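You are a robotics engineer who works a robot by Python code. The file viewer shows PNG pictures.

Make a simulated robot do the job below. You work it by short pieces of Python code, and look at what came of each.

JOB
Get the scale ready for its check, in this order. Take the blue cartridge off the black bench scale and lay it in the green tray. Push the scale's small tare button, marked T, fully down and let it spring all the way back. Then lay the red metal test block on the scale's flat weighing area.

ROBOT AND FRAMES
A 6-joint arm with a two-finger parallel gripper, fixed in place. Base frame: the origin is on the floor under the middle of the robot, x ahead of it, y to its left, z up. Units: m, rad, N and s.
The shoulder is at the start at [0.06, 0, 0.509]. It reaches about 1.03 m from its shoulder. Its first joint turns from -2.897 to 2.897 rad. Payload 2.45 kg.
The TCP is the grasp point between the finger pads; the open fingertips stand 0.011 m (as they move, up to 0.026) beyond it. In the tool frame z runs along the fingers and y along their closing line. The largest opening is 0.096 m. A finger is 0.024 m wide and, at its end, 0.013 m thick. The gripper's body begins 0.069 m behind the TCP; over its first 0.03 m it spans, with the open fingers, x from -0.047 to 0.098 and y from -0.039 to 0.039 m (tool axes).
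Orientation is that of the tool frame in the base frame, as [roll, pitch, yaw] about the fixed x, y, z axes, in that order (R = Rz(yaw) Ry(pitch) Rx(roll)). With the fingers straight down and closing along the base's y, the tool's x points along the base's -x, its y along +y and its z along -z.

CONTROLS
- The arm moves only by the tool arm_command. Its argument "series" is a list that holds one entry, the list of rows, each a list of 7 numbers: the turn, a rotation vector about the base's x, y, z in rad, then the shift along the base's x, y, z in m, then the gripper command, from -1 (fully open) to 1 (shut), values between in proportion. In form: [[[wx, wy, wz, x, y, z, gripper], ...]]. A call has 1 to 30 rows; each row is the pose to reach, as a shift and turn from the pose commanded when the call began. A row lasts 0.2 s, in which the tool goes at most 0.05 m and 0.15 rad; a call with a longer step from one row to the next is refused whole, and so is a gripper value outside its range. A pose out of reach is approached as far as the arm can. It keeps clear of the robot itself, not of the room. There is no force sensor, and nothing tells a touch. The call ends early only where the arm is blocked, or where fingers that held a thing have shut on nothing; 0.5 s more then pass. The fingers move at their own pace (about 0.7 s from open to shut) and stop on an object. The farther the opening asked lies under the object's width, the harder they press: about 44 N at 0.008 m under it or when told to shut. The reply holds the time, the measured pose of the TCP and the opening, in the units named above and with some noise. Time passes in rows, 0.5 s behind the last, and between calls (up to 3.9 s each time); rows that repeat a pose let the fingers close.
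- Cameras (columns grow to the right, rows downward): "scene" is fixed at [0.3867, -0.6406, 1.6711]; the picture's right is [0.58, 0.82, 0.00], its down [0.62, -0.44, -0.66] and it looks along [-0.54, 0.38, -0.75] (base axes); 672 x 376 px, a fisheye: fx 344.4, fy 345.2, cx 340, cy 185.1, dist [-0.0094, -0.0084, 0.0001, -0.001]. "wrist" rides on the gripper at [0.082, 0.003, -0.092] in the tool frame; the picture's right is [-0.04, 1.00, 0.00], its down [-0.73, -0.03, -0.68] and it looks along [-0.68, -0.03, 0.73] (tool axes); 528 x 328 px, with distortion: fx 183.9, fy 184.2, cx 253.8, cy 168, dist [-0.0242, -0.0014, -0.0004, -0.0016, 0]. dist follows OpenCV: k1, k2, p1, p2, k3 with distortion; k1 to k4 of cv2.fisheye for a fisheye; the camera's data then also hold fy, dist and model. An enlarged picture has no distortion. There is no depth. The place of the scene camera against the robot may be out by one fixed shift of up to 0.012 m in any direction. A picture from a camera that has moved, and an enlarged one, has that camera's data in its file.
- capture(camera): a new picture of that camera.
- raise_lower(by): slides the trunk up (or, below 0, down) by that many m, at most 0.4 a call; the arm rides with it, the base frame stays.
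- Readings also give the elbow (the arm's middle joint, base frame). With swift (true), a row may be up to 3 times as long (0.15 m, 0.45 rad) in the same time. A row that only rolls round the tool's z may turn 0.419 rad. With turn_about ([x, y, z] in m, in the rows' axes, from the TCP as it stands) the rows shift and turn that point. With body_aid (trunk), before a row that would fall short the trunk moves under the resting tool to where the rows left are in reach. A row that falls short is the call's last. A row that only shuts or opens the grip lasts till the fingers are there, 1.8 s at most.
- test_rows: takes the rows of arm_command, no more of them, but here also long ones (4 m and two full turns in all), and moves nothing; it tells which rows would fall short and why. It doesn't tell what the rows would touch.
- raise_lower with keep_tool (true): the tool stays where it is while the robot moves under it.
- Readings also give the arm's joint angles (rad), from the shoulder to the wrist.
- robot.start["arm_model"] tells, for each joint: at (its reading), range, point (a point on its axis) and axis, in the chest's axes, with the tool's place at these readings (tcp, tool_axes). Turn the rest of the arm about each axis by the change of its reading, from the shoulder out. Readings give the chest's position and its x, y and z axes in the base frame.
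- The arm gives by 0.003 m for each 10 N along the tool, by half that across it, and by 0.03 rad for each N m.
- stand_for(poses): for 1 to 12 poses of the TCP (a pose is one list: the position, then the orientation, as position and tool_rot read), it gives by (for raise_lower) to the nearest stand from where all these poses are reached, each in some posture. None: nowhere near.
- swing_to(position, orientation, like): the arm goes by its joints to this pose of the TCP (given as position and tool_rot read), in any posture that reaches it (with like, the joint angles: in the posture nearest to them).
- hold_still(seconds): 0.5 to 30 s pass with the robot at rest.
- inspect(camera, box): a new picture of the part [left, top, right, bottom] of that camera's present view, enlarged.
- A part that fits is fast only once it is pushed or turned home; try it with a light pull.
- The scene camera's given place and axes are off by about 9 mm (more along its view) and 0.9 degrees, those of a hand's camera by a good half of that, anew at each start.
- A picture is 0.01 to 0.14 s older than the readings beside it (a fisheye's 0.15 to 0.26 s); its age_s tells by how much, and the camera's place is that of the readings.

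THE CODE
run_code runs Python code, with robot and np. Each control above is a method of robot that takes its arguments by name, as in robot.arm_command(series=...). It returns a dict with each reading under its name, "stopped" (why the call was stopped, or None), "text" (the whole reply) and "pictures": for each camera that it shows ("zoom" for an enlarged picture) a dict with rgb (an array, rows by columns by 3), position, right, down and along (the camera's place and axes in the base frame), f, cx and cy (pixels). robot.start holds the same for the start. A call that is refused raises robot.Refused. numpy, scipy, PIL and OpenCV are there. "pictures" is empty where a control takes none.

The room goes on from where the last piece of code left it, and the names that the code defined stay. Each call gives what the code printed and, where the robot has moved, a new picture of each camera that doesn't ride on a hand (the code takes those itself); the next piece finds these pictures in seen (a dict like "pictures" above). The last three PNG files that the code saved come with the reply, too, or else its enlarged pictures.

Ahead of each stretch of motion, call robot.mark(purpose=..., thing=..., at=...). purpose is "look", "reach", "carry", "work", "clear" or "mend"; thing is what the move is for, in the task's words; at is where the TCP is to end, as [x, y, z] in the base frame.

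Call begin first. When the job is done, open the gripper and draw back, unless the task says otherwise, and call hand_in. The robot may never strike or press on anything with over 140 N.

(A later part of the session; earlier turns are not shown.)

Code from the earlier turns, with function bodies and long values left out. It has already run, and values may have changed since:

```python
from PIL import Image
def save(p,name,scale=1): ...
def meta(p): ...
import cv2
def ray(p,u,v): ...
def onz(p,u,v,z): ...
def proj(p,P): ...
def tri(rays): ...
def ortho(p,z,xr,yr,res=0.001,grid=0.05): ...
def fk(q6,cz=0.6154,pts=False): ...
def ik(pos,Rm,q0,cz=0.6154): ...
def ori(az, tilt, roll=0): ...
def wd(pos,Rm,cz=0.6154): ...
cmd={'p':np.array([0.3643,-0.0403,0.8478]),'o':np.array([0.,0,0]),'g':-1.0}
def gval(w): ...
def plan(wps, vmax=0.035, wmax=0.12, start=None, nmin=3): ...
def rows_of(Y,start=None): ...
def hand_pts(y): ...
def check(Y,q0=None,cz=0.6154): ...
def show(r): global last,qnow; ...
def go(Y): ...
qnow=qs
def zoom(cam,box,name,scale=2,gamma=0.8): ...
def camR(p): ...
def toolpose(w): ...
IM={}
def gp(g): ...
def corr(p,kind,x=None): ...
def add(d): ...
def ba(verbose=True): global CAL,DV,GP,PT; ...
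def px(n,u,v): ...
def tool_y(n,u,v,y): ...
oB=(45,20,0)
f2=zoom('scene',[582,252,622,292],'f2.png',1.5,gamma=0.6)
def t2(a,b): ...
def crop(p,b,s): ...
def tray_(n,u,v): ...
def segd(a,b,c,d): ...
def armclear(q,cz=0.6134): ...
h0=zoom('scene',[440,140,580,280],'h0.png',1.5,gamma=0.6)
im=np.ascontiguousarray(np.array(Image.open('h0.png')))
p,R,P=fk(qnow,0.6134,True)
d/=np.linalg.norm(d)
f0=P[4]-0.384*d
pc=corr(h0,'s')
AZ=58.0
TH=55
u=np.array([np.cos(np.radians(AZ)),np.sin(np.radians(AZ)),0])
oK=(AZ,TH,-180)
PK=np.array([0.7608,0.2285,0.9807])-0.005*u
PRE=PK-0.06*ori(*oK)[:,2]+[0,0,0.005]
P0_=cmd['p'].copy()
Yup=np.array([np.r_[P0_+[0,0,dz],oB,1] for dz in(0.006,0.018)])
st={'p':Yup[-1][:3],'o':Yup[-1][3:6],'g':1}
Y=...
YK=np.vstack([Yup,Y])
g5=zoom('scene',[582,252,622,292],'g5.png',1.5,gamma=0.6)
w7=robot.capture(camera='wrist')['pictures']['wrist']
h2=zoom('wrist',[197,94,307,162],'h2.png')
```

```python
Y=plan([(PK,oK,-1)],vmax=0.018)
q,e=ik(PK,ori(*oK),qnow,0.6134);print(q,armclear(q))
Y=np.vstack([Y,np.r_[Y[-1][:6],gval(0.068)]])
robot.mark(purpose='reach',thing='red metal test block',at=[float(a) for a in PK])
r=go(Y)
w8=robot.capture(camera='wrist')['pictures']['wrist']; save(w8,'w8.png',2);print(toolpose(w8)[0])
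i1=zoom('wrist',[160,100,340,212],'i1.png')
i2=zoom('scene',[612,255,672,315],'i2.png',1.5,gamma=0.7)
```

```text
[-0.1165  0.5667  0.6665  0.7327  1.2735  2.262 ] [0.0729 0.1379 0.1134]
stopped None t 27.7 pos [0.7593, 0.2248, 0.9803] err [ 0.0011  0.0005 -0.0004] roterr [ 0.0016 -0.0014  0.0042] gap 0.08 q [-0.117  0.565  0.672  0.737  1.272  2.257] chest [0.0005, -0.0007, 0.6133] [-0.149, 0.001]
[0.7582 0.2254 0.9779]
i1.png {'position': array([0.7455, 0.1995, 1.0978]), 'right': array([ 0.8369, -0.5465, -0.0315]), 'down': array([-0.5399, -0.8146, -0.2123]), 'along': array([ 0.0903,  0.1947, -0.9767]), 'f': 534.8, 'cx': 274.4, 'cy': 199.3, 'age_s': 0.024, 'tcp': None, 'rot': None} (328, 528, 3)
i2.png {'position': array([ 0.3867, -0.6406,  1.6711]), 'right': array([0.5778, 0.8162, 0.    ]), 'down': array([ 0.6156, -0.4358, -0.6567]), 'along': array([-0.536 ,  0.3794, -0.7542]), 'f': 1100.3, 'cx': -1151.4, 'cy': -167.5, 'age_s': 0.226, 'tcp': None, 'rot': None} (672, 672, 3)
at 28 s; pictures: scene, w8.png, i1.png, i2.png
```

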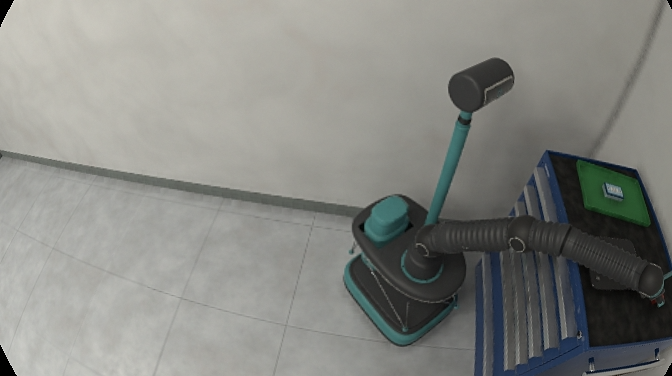

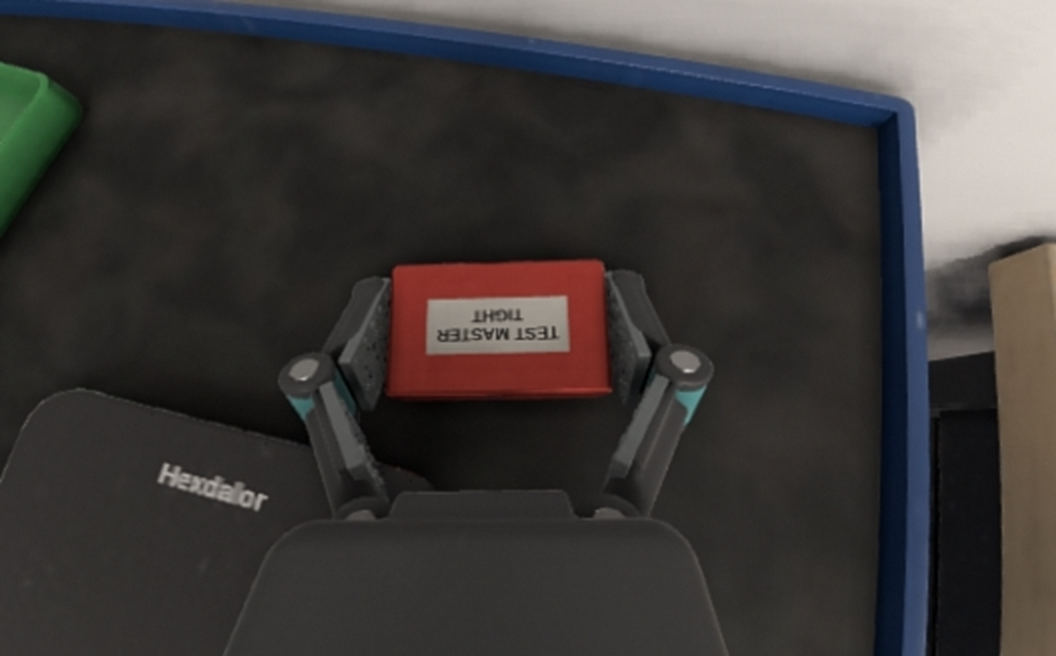

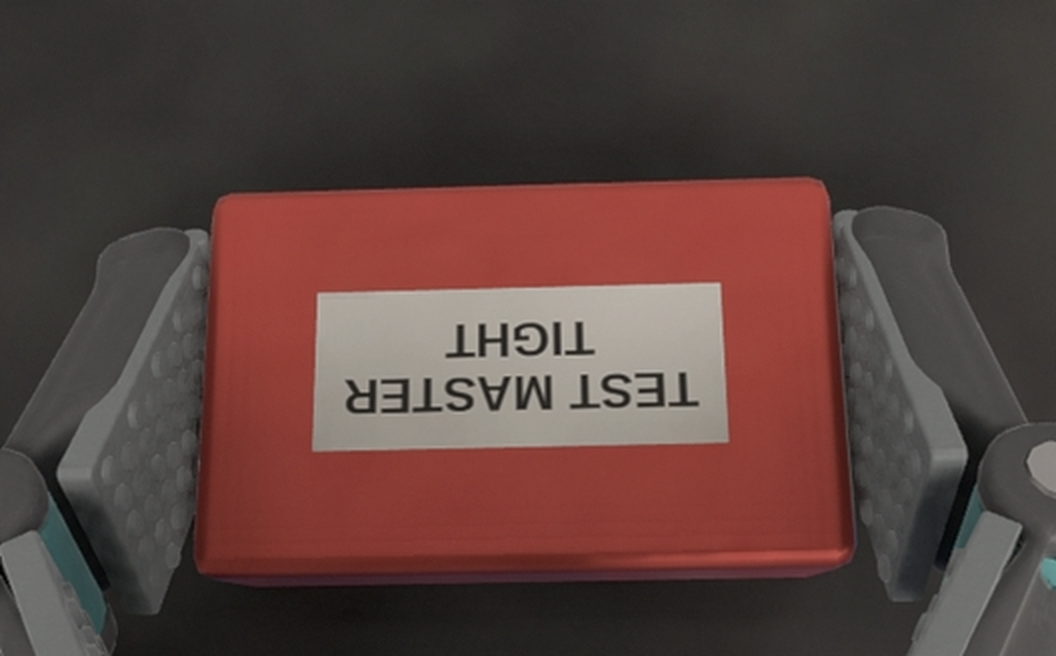

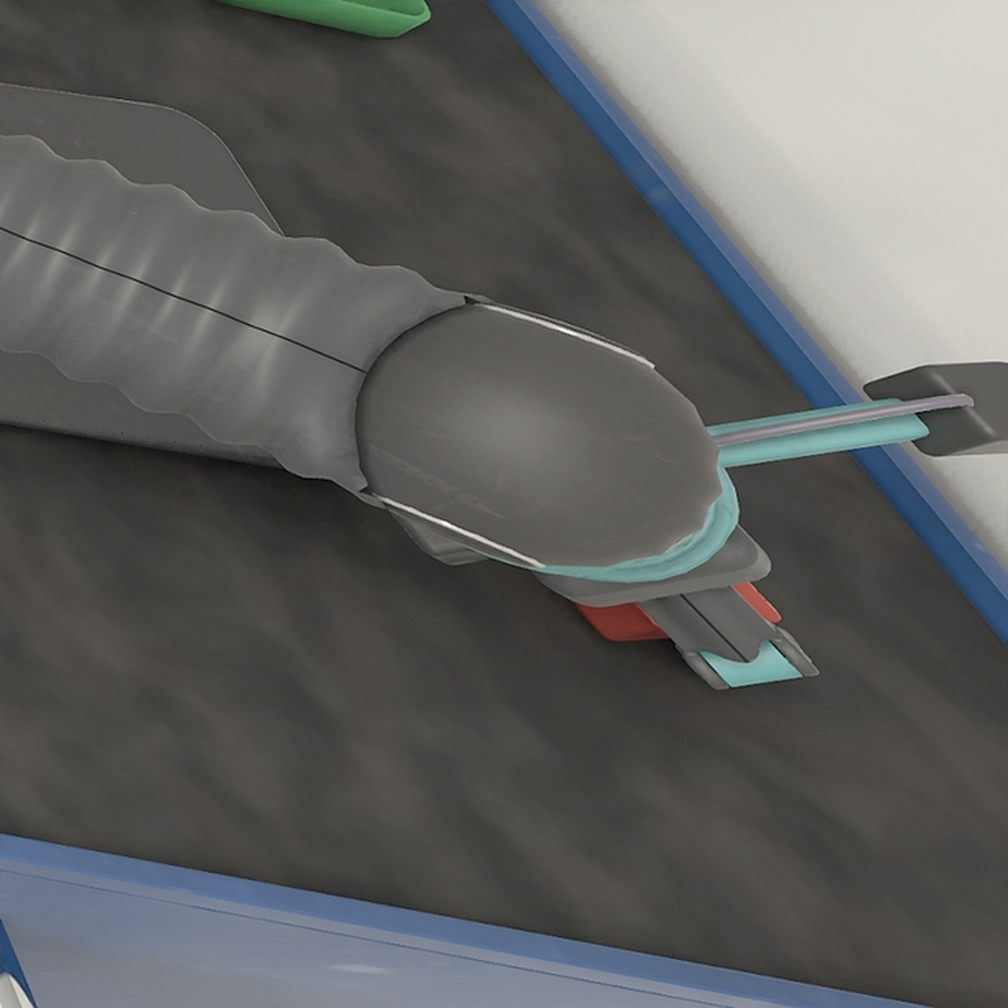

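```python
g=cmd['g'];oP=(46,55,-180);PP=np.array([0.5915,0.1785,1.0])
Y=plan([(PK+[-0.006,-0.002,0.028],oK,g),((0.728,0.215,1.028),(57,55,-180),g),((0.62,0.186,1.028),(48,55,-180),g),(PP+[0.002,0.0005,0.014],oP,g),(PP+[0,0,0.004],oP,g)],vmax=0.024)
Y=np.vstack([Y,np.r_[PP+[0,0,0.0012],oP,g],np.r_[PP,oP,g]])
check(Y,cz=0.6134)
q=qnow
for y in Y[:5]:
    q,e=ik(y[:3],ori(*y[3:6]),q,0.6134);print(armclear(q))
t=robot.test_rows(series=[rows_of(Y)])['text'];print(t)
if 'every row is in reach' in t:
    robot.mark(purpose='carry',thing='red metal test block',at=[float(a) for a in PP])
    r=go(Y)
    w9=robot.capture(camera='wrist')['pictures']['wrist']; save(w9,'w9.png',2);print(toolpose(w9)[0])
    j1=zoom('wrist',[160,100,340,212],'j1.png')
    j2=zoom('scene',[580,230,648,298],'j2.png',1.5,gamma=0.7)
```

```text
[   0.757    0.224    0.99    58.      55.    -180.      -0.417] q [-0.12  0.59  0.6   0.72  1.31  2.29] e0.0000 wd0.788 tip z 0.966 body [0.68  0.174 0.991]
[   0.752    0.222    1.008   58.      55.    -180.      -0.417] q [-0.11  0.62  0.49  0.71  1.37  2.34] e0.0000 wd0.795 tip z 0.984 body [0.675 0.172 1.009]
[   0.737    0.218    1.025   57.45    55.    -180.      -0.417] q [-0.11  0.58  0.52  0.71  1.38  2.36] e0.0000 wd0.794 tip z 1.001 body [0.659 0.168 1.026]
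[   0.715    0.211    1.028   56.238   55.    -180.      -0.417] q [-0.11  0.46  0.71  0.71  1.31  2.32] e0.0000 wd0.777 tip z 1.004 body [0.637 0.164 1.029]
[   0.693    0.205    1.028   54.473   55.    -180.      -0.417] q [-0.11  0.35  0.88  0.7   1.24  2.3 ] e0.0000 wd0.758 tip z 1.004 body [0.612 0.16  1.029]
[   0.67     0.199    1.028   52.447   55.    -180.      -0.417] q [-0.11  0.26  1.01  0.69  1.19  2.3 ] e0.0000 wd0.739 tip z 1.004 body [0.588 0.157 1.029]
[   0.647    0.193    1.028   50.353   55.    -180.      -0.417] q [-0.11  0.18  1.12  0.68  1.14  2.31] e0.0000 wd0.720 tip z 1.004 body [0.564 0.154 1.029]
[   0.625    0.187    1.028   48.37    55.    -180.      -0.417] q [-0.12  0.11  1.22  0.66  1.1   2.33] e0.0000 wd0.702 tip z 1.004 body [0.54  0.151 1.029]
[   0.603    0.181    1.023   46.606   55.    -180.      -0.417] q [-0.12  0.04  1.32  0.65  1.06  2.34] e0.0000 wd0.682 tip z 0.999 body [0.517 0.148 1.024]
[   0.593    0.179    1.012   46.      55.    -180.      -0.417] q [-0.12 -0.    1.39  0.65  1.02  2.33] e0.0000 wd0.666 tip z 0.988 body [0.507 0.146 1.013]
[   0.591    0.178    1.004   46.      55.    -180.      -0.417] q [-0.12 -0.01  1.42  0.66  1.01  2.31] e0.0000 wd0.659 tip z 0.980 body [0.505 0.146 1.005]
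[   0.592    0.178    1.001   46.      55.    -180.      -0.417] q [-0.12 -0.01  1.43  0.66  1.    2.31] e0.0000 wd0.657 tip z 0.978 body [0.505 0.146 1.002]
[   0.592    0.178    1.      46.      55.    -180.      -0.417] q [-0.12 -0.01  1.43  0.66  1.    2.3 ] e0.0000 wd0.656 tip z 0.976 body [0.505 0.146 1.001]
[0.0722 0.1338 0.1073]
[0.0721 0.1285 0.0986]
[0.0897 0.1365 0.1109]
[0.1198 0.1667 0.1501]
[0.1409 0.1981 0.1855]
every row is in reach
stopped None t 30.5 pos [0.5903, 0.1786, 1.001] err [-0.0012  0.0001  0.001 ] roterr [ 0.0005 -0.0025  0.001 ] gap 0.08 q [-0.117 -0.012  1.431  0.667  1.002  2.299] chest [0.0006, -0.0007, 0.6133] [-0.149, 0.001]
[0.5918 0.1789 1.0003]
j1.png {'position': array([0.5738, 0.1561, 1.1201]), 'right': array([ 0.7044, -0.7091, -0.0314]), 'down': array([-0.6978, -0.6836, -0.2141]), 'along': array([ 0.1304,  0.1727, -0.9763]), 'f': 534.8, 'cx': 274.4, 'cy': 199.3, 'age_s': 0.025, 'tcp': None, 'rot': None} (328, 528, 3)
j2.png {'position': array([ 0.3867, -0.6406,  1.6711]), 'right': array([0.5778, 0.8162, 0.    ]), 'down': array([ 0.6156, -0.4358, -0.6567]), 'along': array([-0.536 ,  0.3794, -0.7542]), 'f': 1305.6, 'cx': -1112.0, 'cy': -94.1, 'age_s': 0.227, 'tcp': None, 'rot': None} (672, 672, 3)
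at 31 s; pictures: scene, w9.png, j1.png, j2.png
```

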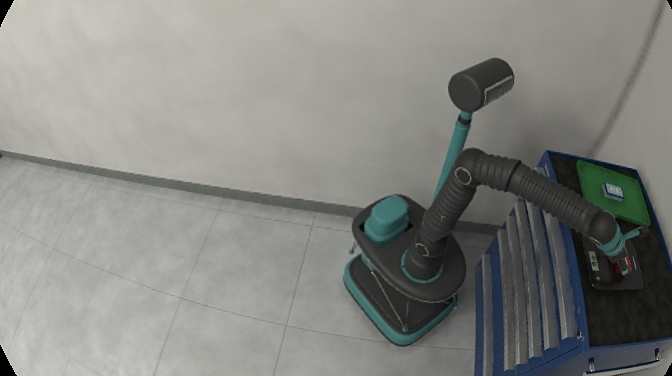

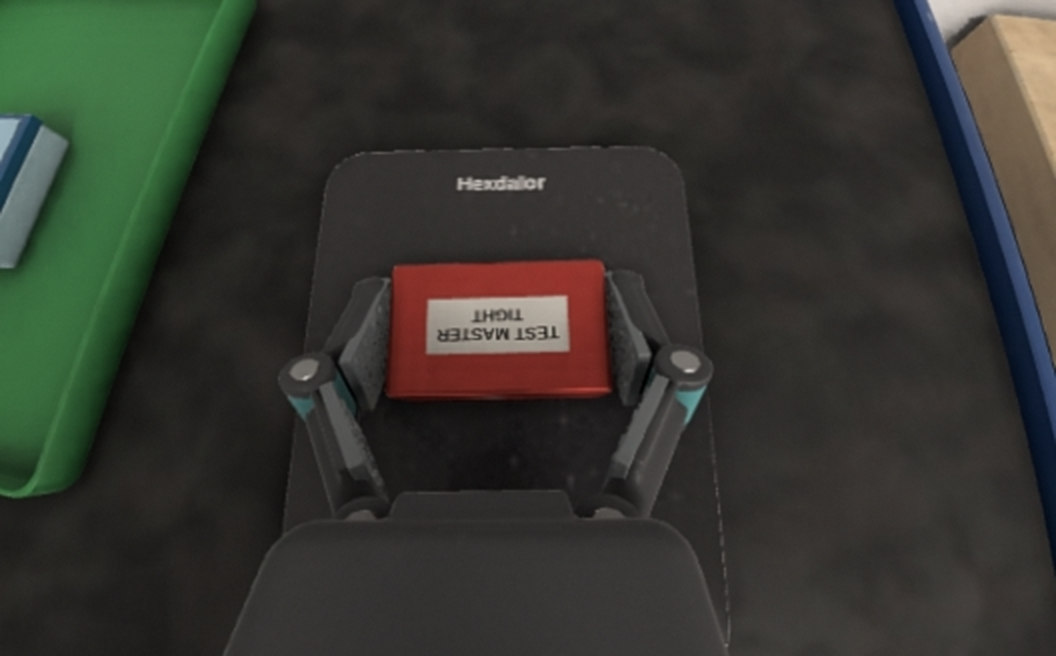

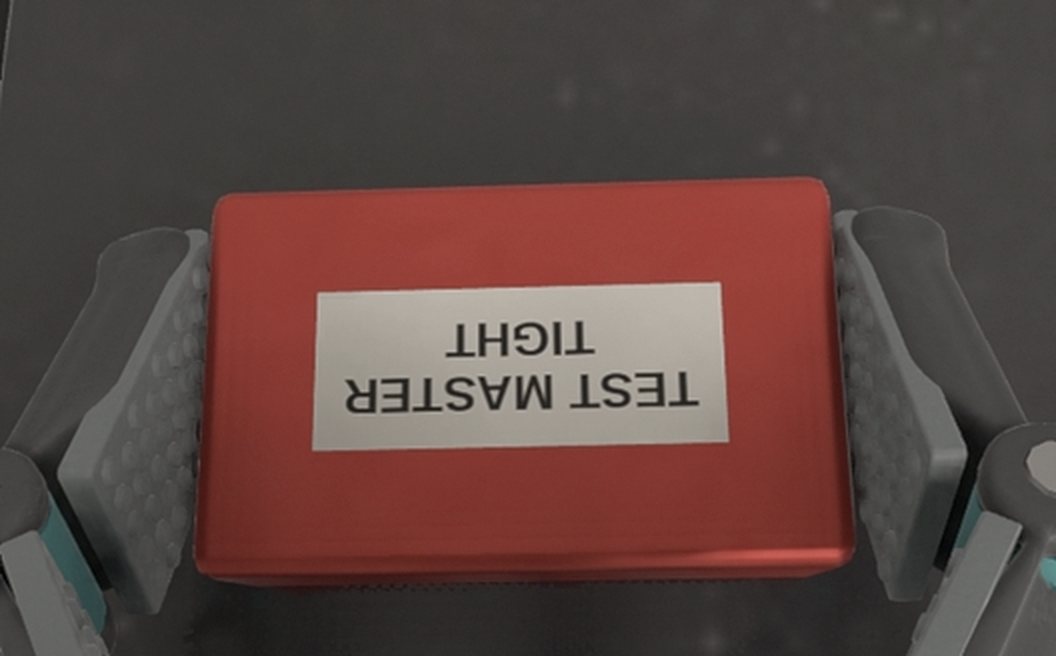

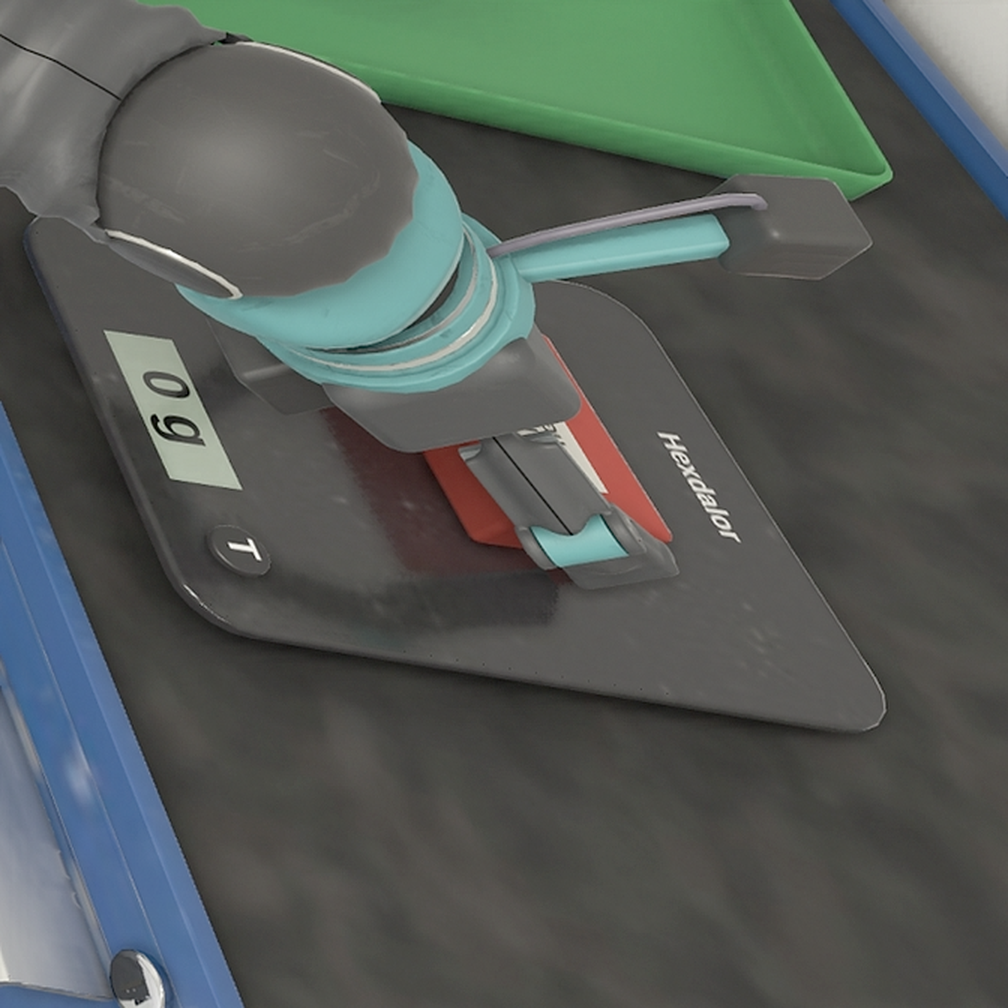

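```python
for n,s,k,w in[('j1',2,'w',w9),('j2',1.5,'s',w9)]: IM[n]=(globals()[n],s,k,w)
print(t2(('j1',824,183),('j2',672,540)),t2(('j1',728,442),('j2',575,490)),t2(('j1',721,282),('j2',607,493)))
Y=np.array([np.r_[PP-[0,0,0.002],oP,g]])
robot.mark(purpose='carry',thing='red metal test block',at=[float(a) for a in Y[-1][:3]])
r=go(Y)
j3=zoom('scene',[580,230,648,298],'j3.png',1.5,gamma=0.7)
```

```text
(array([0.6372, 0.1701, 1.0017]), [0.0011192336341923621, 0.0011192336341924968]) (array([0.606 , 0.1555, 1.009 ]), [0.0037620205877451278, 0.00376202058774532]) (array([0.6178, 0.1699, 1.0037]), [0.0006934313258478638, 0.000693431325848142])
stopped None t 31.1 pos [0.5921, 0.1797, 1.0001] err [0.0006 0.0012 0.0021] roterr [-0.0007 -0.0022  0.0012] gap 0.08 q [-0.119 -0.014  1.436  0.667  0.997  2.297] chest [0.0006, -0.0007, 0.6133] [-0.149, 0.001]
j3.png {'position': array([ 0.3867, -0.6406,  1.6711]), 'right': array([0.5778, 0.8162, 0.    ]), 'down': array([ 0.6156, -0.4358, -0.6567]), 'along': array([-0.536 ,  0.3794, -0.7542]), 'f': 1305.6, 'cx': -1112.0, 'cy': -94.1, 'age_s': 0.227, 'tcp': None, 'rot': None} (672, 672, 3)
at 31 s; pictures: scene, j3.png
```

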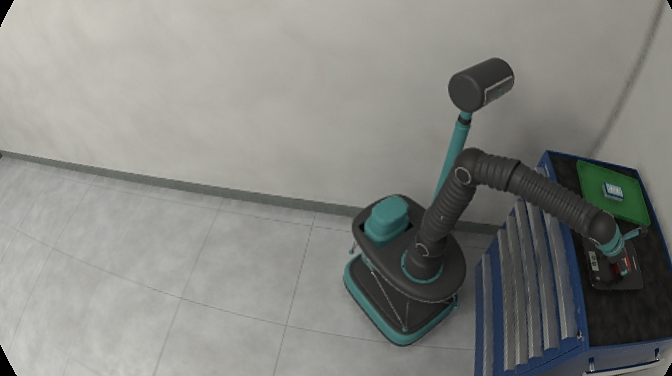

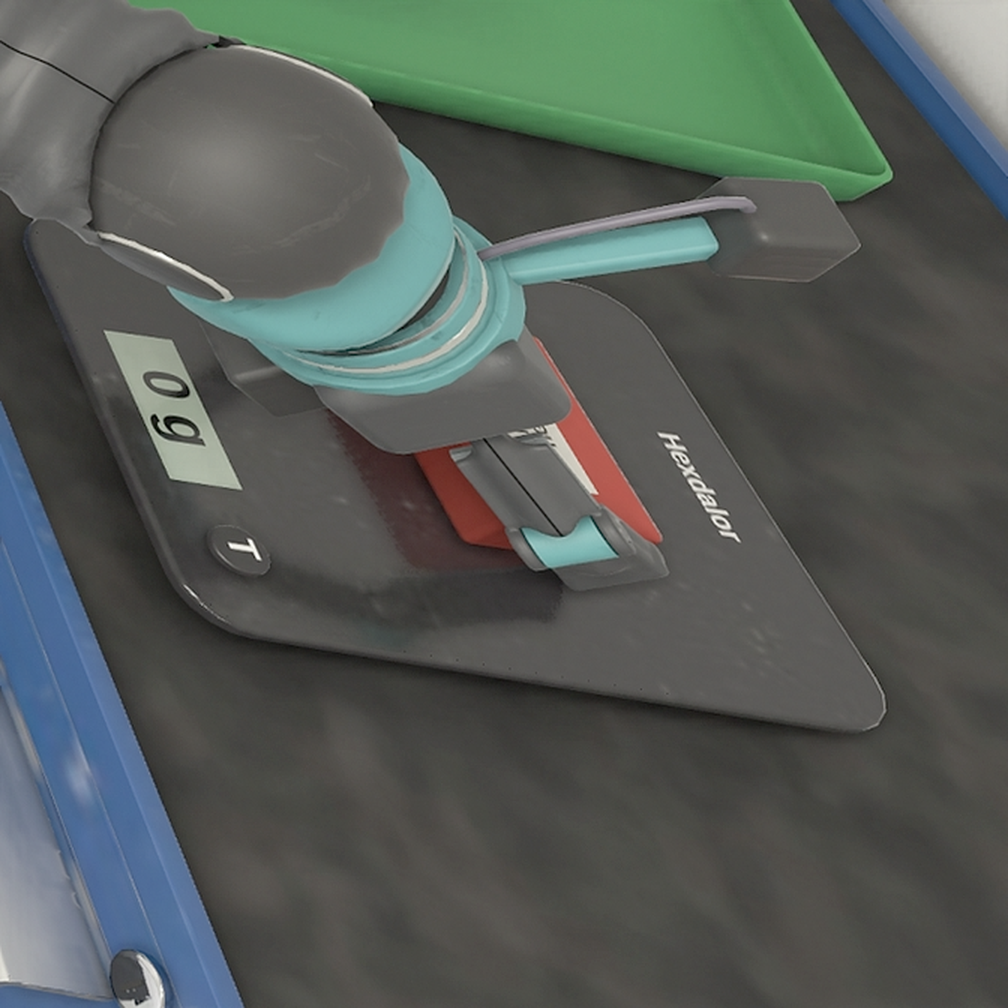

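```python
j4=zoom('scene',[580,230,648,298],'j4.png',1.5,gamma=0.7)
j5=zoom('wrist',[160,60,340,212],'j5.png');print(toolpose(j5)[0])
```

```text
j4.png {'position': array([ 0.3867, -0.6406,  1.6711]), 'right': array([0.5778, 0.8162, 0.    ]), 'down': array([ 0.6156, -0.4358, -0.6567]), 'along': array([-0.536 ,  0.3794, -0.7542]), 'f': 1305.6, 'cx': -1112.0, 'cy': -94.1, 'age_s': 0.227, 'tcp': None, 'rot': None} (672, 672, 3)
j5.png {'position': array([0.574 , 0.1576, 1.1167]), 'right': array([ 0.7049, -0.7086, -0.0314]), 'down': array([-0.6975, -0.6845, -0.2121]), 'along': array([ 0.1288,  0.1715, -0.9768]), 'f': 392.7, 'cx': 271.5, 'cy': 233.6, 'age_s': 0.025, 'tcp': None, 'rot': None} (328, 528, 3)
[0.5918 0.1802 0.9968]
at 31 s; pictures: j4.png, j5.png
```

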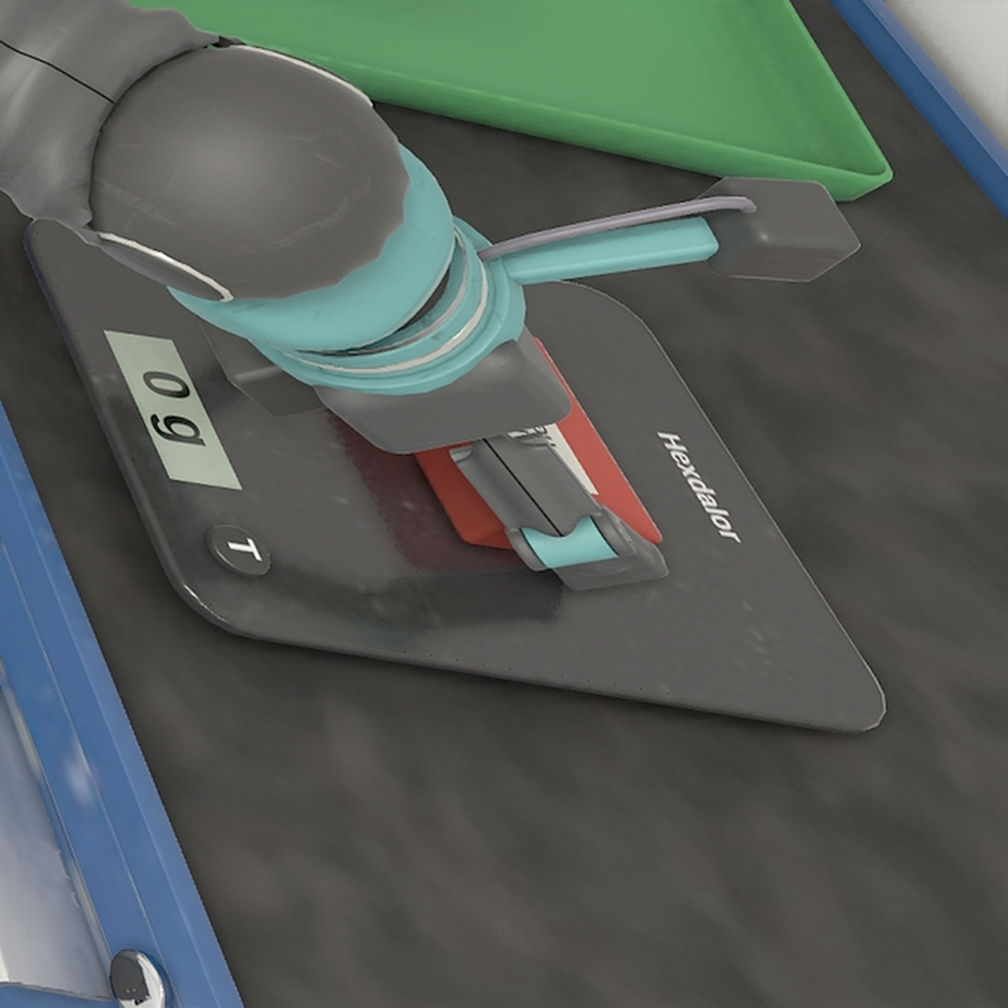

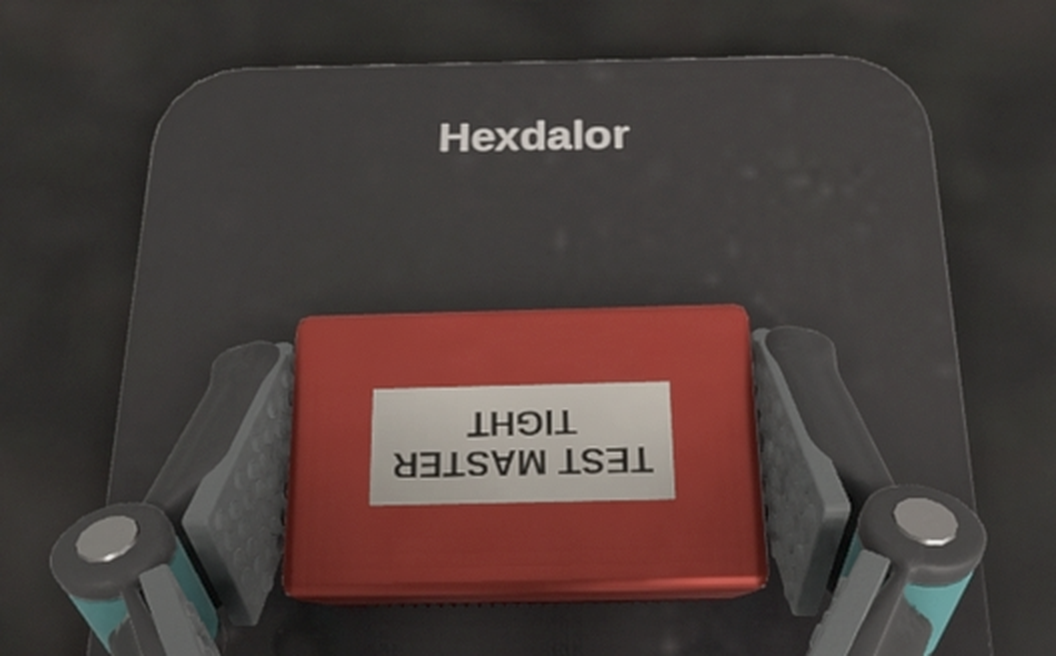

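```python
pc=corr(j4,'s');X=onz(pc,466/1.5,543/1.5,0.978);dv=((proj(pc,X-[0,0,0.024])-proj(pc,X))[0]*1.5/24);print(X,dv,np.array([413-466,567-543])@dv/(dv@dv))
IM['j4']=(j4,1.5,'s',j5);IM['j5']=(j5,2,'w',j5)
print('label corner',t2(('j5',669,381),('j4',597,494)),'H',t2(('j5',441,124),('j4',677,433)),'r',t2(('j5',629,128),('j4',740,543)))
print('block height',onz(*px('z5',600,643),0.9775),[ (z,onz(*px('z5',533,661),z)) for z in(0.955,0.9575)])
```

```text
[0.6058 0.1386 0.978 ] [-2.2434  1.0412] 23.522676187869948
label corner (array([0.6176, 0.1715, 0.9997]), [0.00035254415000870293, 0.0003525441500085231]) H (array([0.6328, 0.2479, 0.9784]), [0.00017553907703004348, 0.00017553907703003667]) r (array([0.6619, 0.2206, 0.9748]), [0.0006428702335563731, 0.0006428702335562649])
block height [0.7807 0.187  0.9775] [(0.955, array([0.7832, 0.1904, 0.955 ])), (0.9575, array([0.7818, 0.1875, 0.9575]))]
at 31 s; pictures: none, as the robot has not moved
```

```python
PF=PP-[0,0,0.0042]
robot.mark(purpose='carry',thing='red metal test block',at=[float(a) for a in PF])
r=go(np.array([np.r_[PF,oP,g]]))
k1=zoom('scene',[580,230,648,298],'k1.png',1.5,gamma=0.7)
robot.mark(purpose='clear',thing='red metal test block',at=[0.49,0.075,1.11])
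r=go(np.array([np.r_[PF,oP,-1]]))
k2=zoom('scene',[580,230,648,298],'k2.png',1.5,gamma=0.7)
k3=zoom('wrist',[160,60,340,212],'k3.png')
Y=plan([(PF+[-0.02,-0.021,0.04],oP,-1),((0.50,0.085,1.11),oP,-1)],vmax=0.032);check(Y,cz=0.6134)
```

```text
stopped None t 31.5 pos [0.5913, 0.1802, 0.9983] err [-0.0002  0.0017  0.0025] roterr [ 0.0016 -0.0028  0.0028] gap 0.08 q [-0.119 -0.016  1.442  0.67   0.993  2.293] chest [0.0006, -0.0007, 0.6133] [-0.149, 0.001]
k1.png {'position': array([ 0.3867, -0.6406,  1.6711]), 'right': array([0.5778, 0.8162, 0.    ]), 'down': array([ 0.6156, -0.4358, -0.6567]), 'along': array([-0.536 ,  0.3794, -0.7542]), 'f': 1305.6, 'cx': -1112.0, 'cy': -94.1, 'age_s': 0.227, 'tcp': None, 'rot': None} (672, 672, 3)
stopped None t 32.3 pos [0.5918, 0.1791, 0.9959] err [0.0003 0.0006 0.0001] roterr [ 0.0021 -0.0023  0.0038] gap 0.096 q [-0.119 -0.016  1.447  0.674  0.991  2.292] chest [0.0005, -0.0007, 0.6133] [-0.149, 0.001]
k2.png {'position': array([ 0.3867, -0.6406,  1.6711]), 'right': array([0.5778, 0.8162, 0.    ]), 'down': array([ 0.6156, -0.4358, -0.6567]), 'along': array([-0.536 ,  0.3794, -0.7542]), 'f': 1305.6, 'cx': -1112.0, 'cy': -94.1, 'age_s': 0.228, 'tcp': None, 'rot': None} (672, 672, 3)
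k3.png {'position': array([0.5748, 0.1577, 1.1153]), 'right': array([ 0.7047, -0.7087, -0.0321]), 'down': array([-0.6974, -0.6839, -0.214 ]), 'along': array([ 0.1297,  0.1733, -0.9763]), 'f': 392.7, 'cx': 271.5, 'cy': 233.6, 'age_s': 0.026, 'tcp': None, 'rot': None} (328, 528, 3)
[   0.587    0.174    1.005   46.      55.    -180.      -1.   ] q [-0.11 -0.02  1.43  0.66  1.02  2.3 ] e0.0000 wd0.658 tip z 0.982 body [0.501 0.141 1.007]
[   0.578    0.165    1.024   46.      55.    -180.      -1.   ] q [-0.09 -0.03  1.39  0.66  1.07  2.32] e0.0000 wd0.667 tip z 1.001 body [0.492 0.132 1.025]
[   0.565    0.151    1.045   46.      55.    -180.      -1.   ] q [-0.05 -0.05  1.35  0.66  1.13  2.33] e0.0000 wd0.676 tip z 1.022 body [0.479 0.118 1.046]
[   0.551    0.136    1.064   46.      55.    -180.      -1.   ] q [-0.01 -0.06  1.31  0.67  1.2   2.34] e0.0000 wd0.683 tip z 1.041 body [0.464 0.103 1.065]
[   0.535    0.12     1.082   46.      55.    -180.      -1.   ] q [ 0.03 -0.08  1.28  0.69  1.26  2.33] e0.0000 wd0.690 tip z 1.058 body [0.449 0.087 1.083]
[   0.518    0.103    1.097   46.      55.    -180.      -1.   ] q [ 0.08 -0.1   1.25  0.71  1.33  2.33] e0.0000 wd0.696 tip z 1.074 body [0.432 0.07  1.098]
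[   0.506    0.091    1.106   46.      55.    -180.      -1.   ] q [ 0.12 -0.11  1.24  0.73  1.37  2.32] e0.0000 wd0.699 tip z 1.082 body [0.42  0.058 1.107]
[   0.5      0.085    1.11    46.      55.    -180.      -1.   ] q [ 0.14 -0.12  1.23  0.74  1.39  2.31] e0.0000 wd0.700 tip z 1.086 body [0.414 0.052 1.111]
at 32 s; pictures: scene, k1.png, k2.png, k3.png
```

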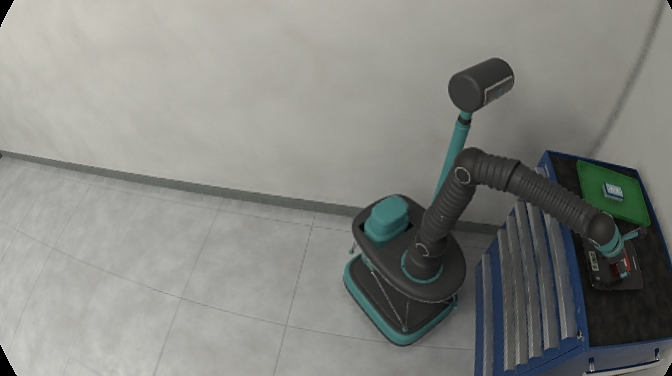

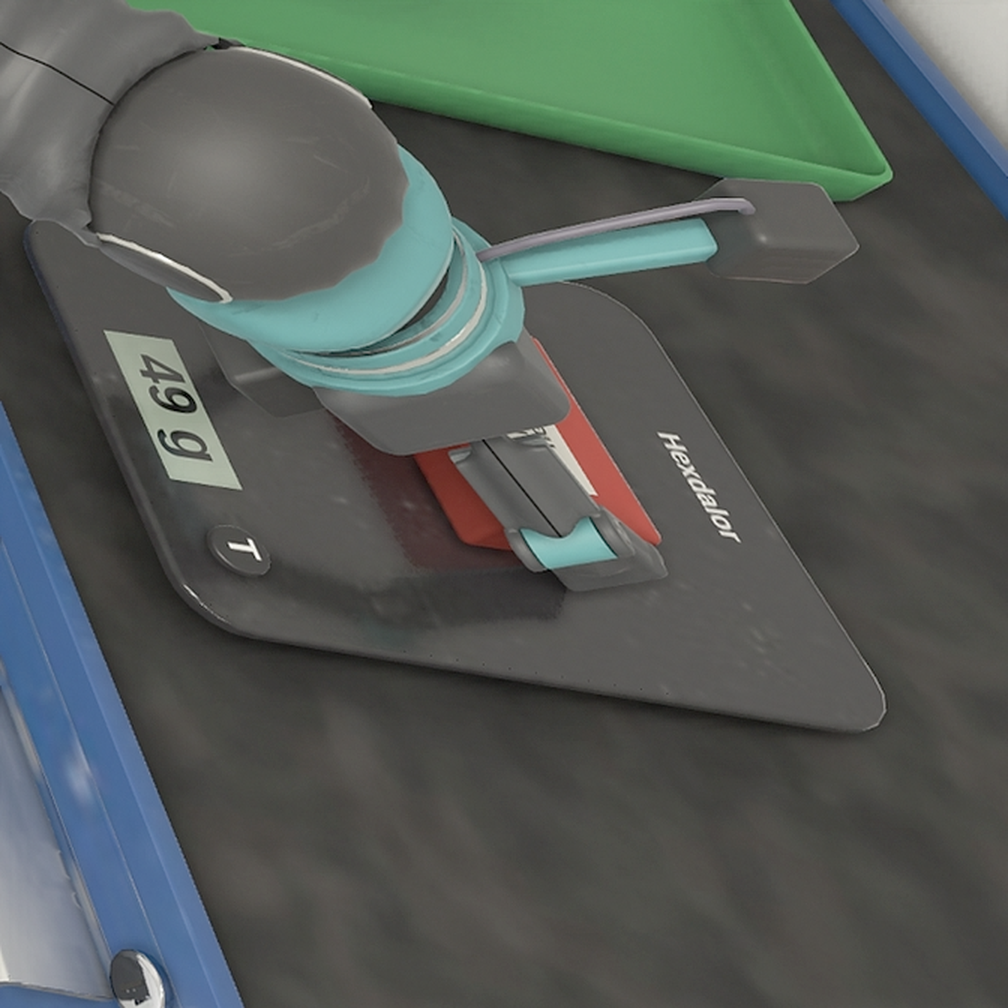

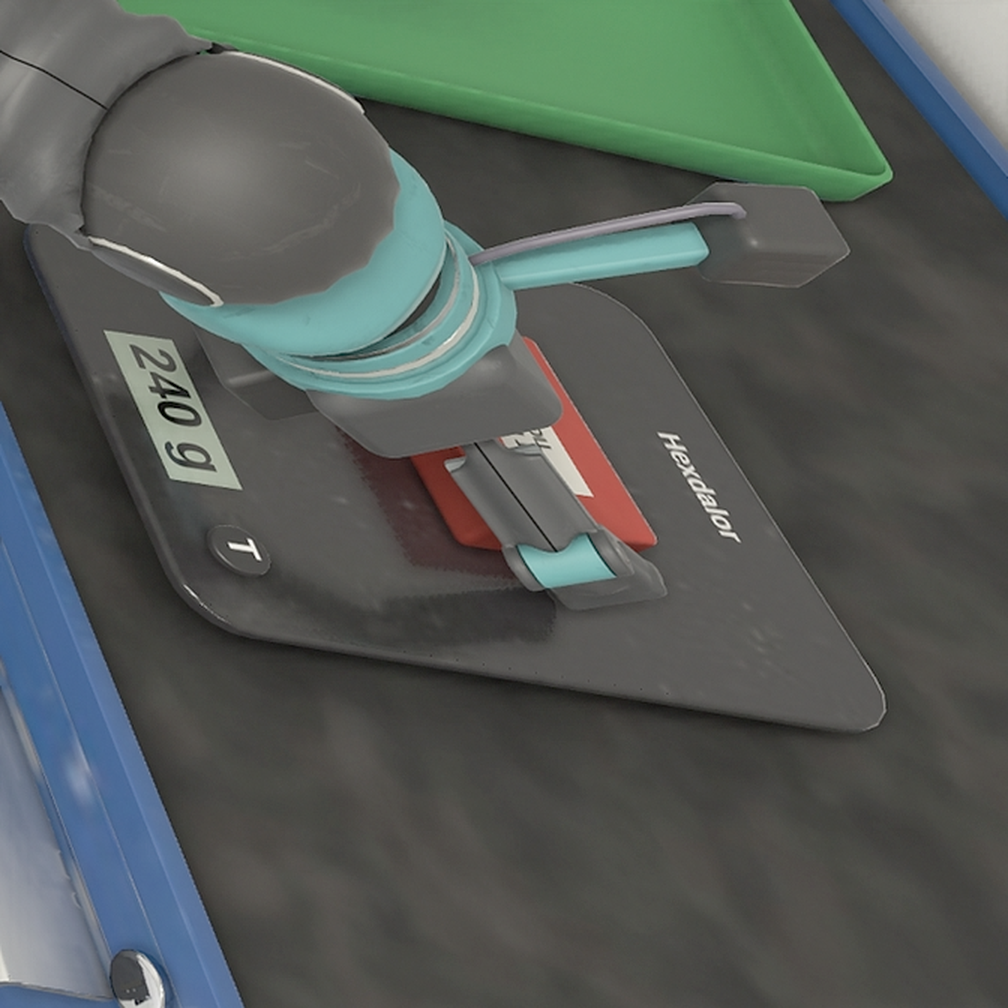

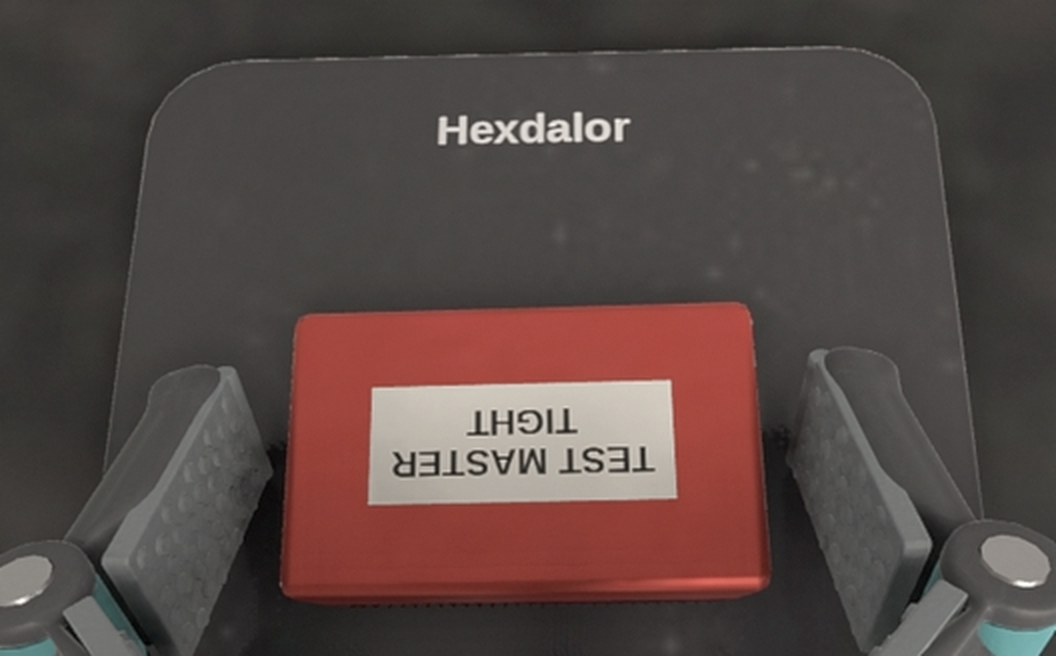

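```python
robot.mark(purpose='clear',thing='red metal test block',at=[0.50,0.085,1.11])
r=go(Y)
m1=zoom('scene',[532,140,672,330],'m1.png',1.5,gamma=0.8)
m2=zoom('scene',[580,230,648,298],'m2.png',1.5,gamma=0.8)
wz=robot.capture(camera='wrist')['pictures']['wrist']; save(wz,'wz.png',2)
```

```text
stopped None t 34.4 pos [0.4965, 0.0878, 1.1091] err [-0.0035  0.0028 -0.0009] roterr [ 0.0021 -0.0023  0.0038] gap 0.096 q [ 0.14  -0.124  1.237  0.744  1.391  2.309] chest [0.0005, -0.0008, 0.6133] [-0.149, 0.001]
m1.png {'position': array([ 0.3867, -0.6406,  1.6711]), 'right': array([0.5778, 0.8162, 0.    ]), 'down': array([ 0.6156, -0.4358, -0.6567]), 'along': array([-0.536 ,  0.3794, -0.7542]), 'f': 626.4, 'cx': -395.4, 'cy': 167.8, 'age_s': 0.245, 'tcp': None, 'rot': None} (672, 672, 3)
m2.png {'position': array([ 0.3867, -0.6406,  1.6711]), 'right': array([0.5778, 0.8162, 0.    ]), 'down': array([ 0.6156, -0.4358, -0.6567]), 'along': array([-0.536 ,  0.3794, -0.7542]), 'f': 1305.6, 'cx': -1112.0, 'cy': -94.1, 'age_s': 0.245, 'tcp': None, 'rot': None} (672, 672, 3)
at 34 s; pictures: scene, m1.png, m2.png, wz.png
```

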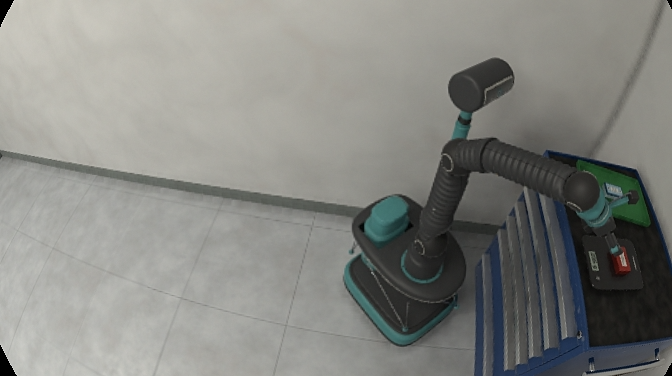

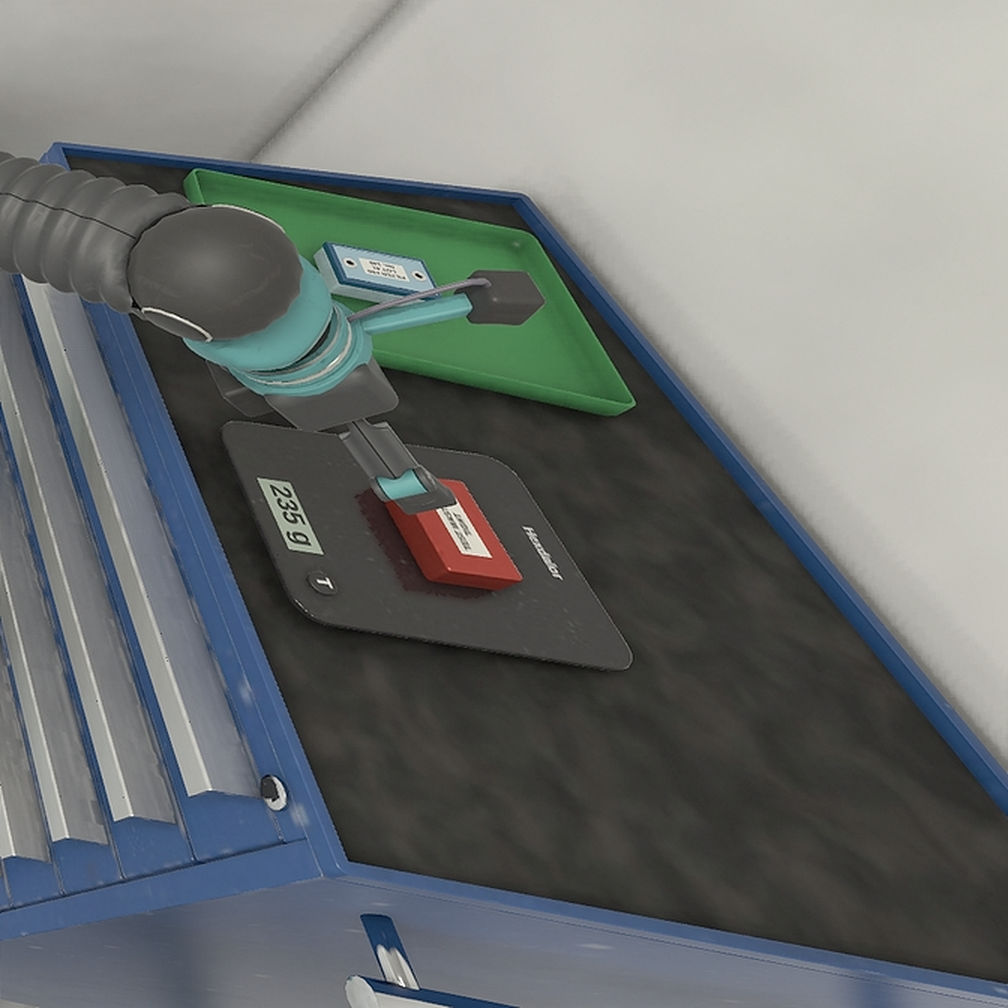

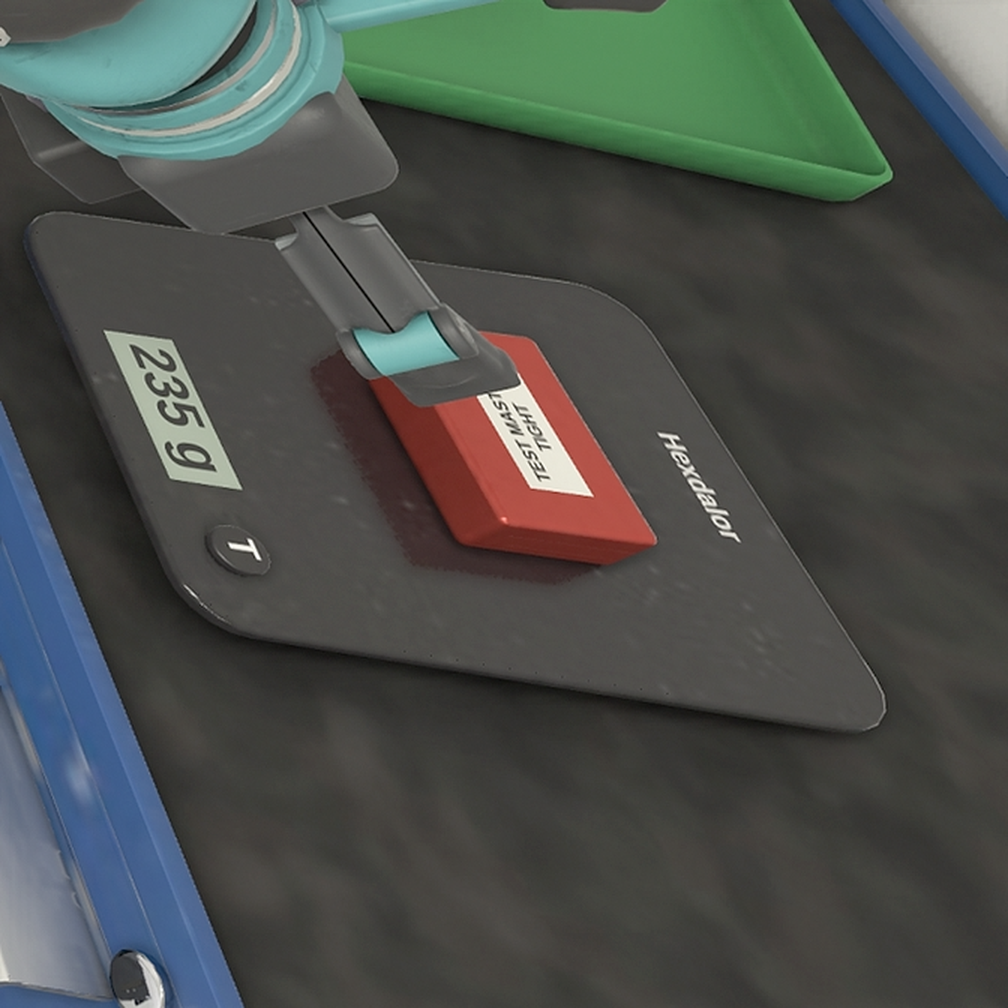

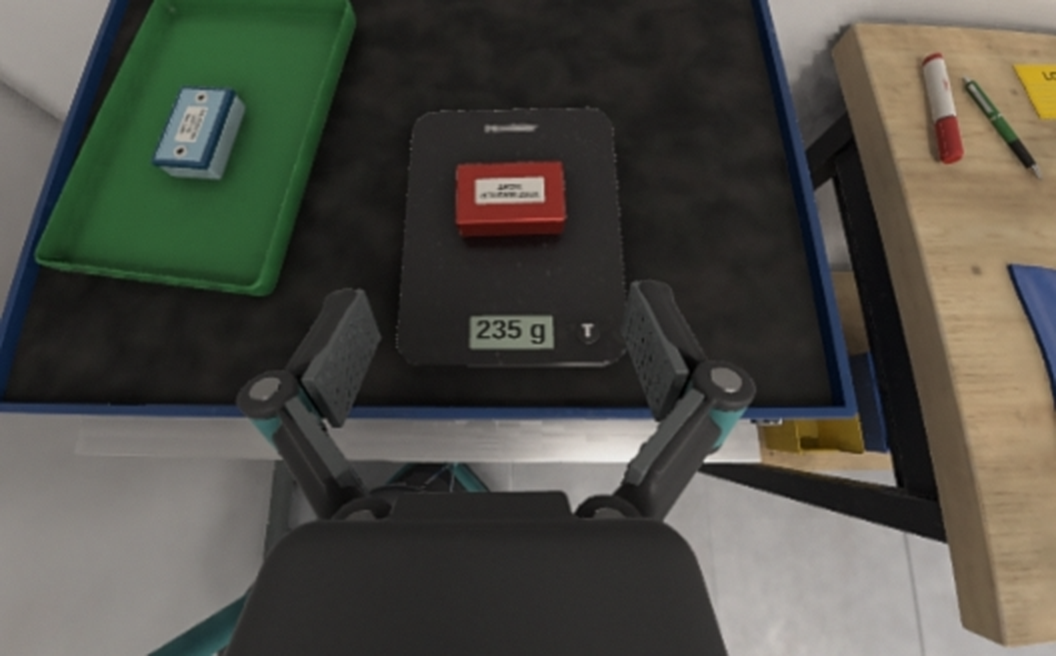

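Request:
hand_in()

```text
Handed in.
```

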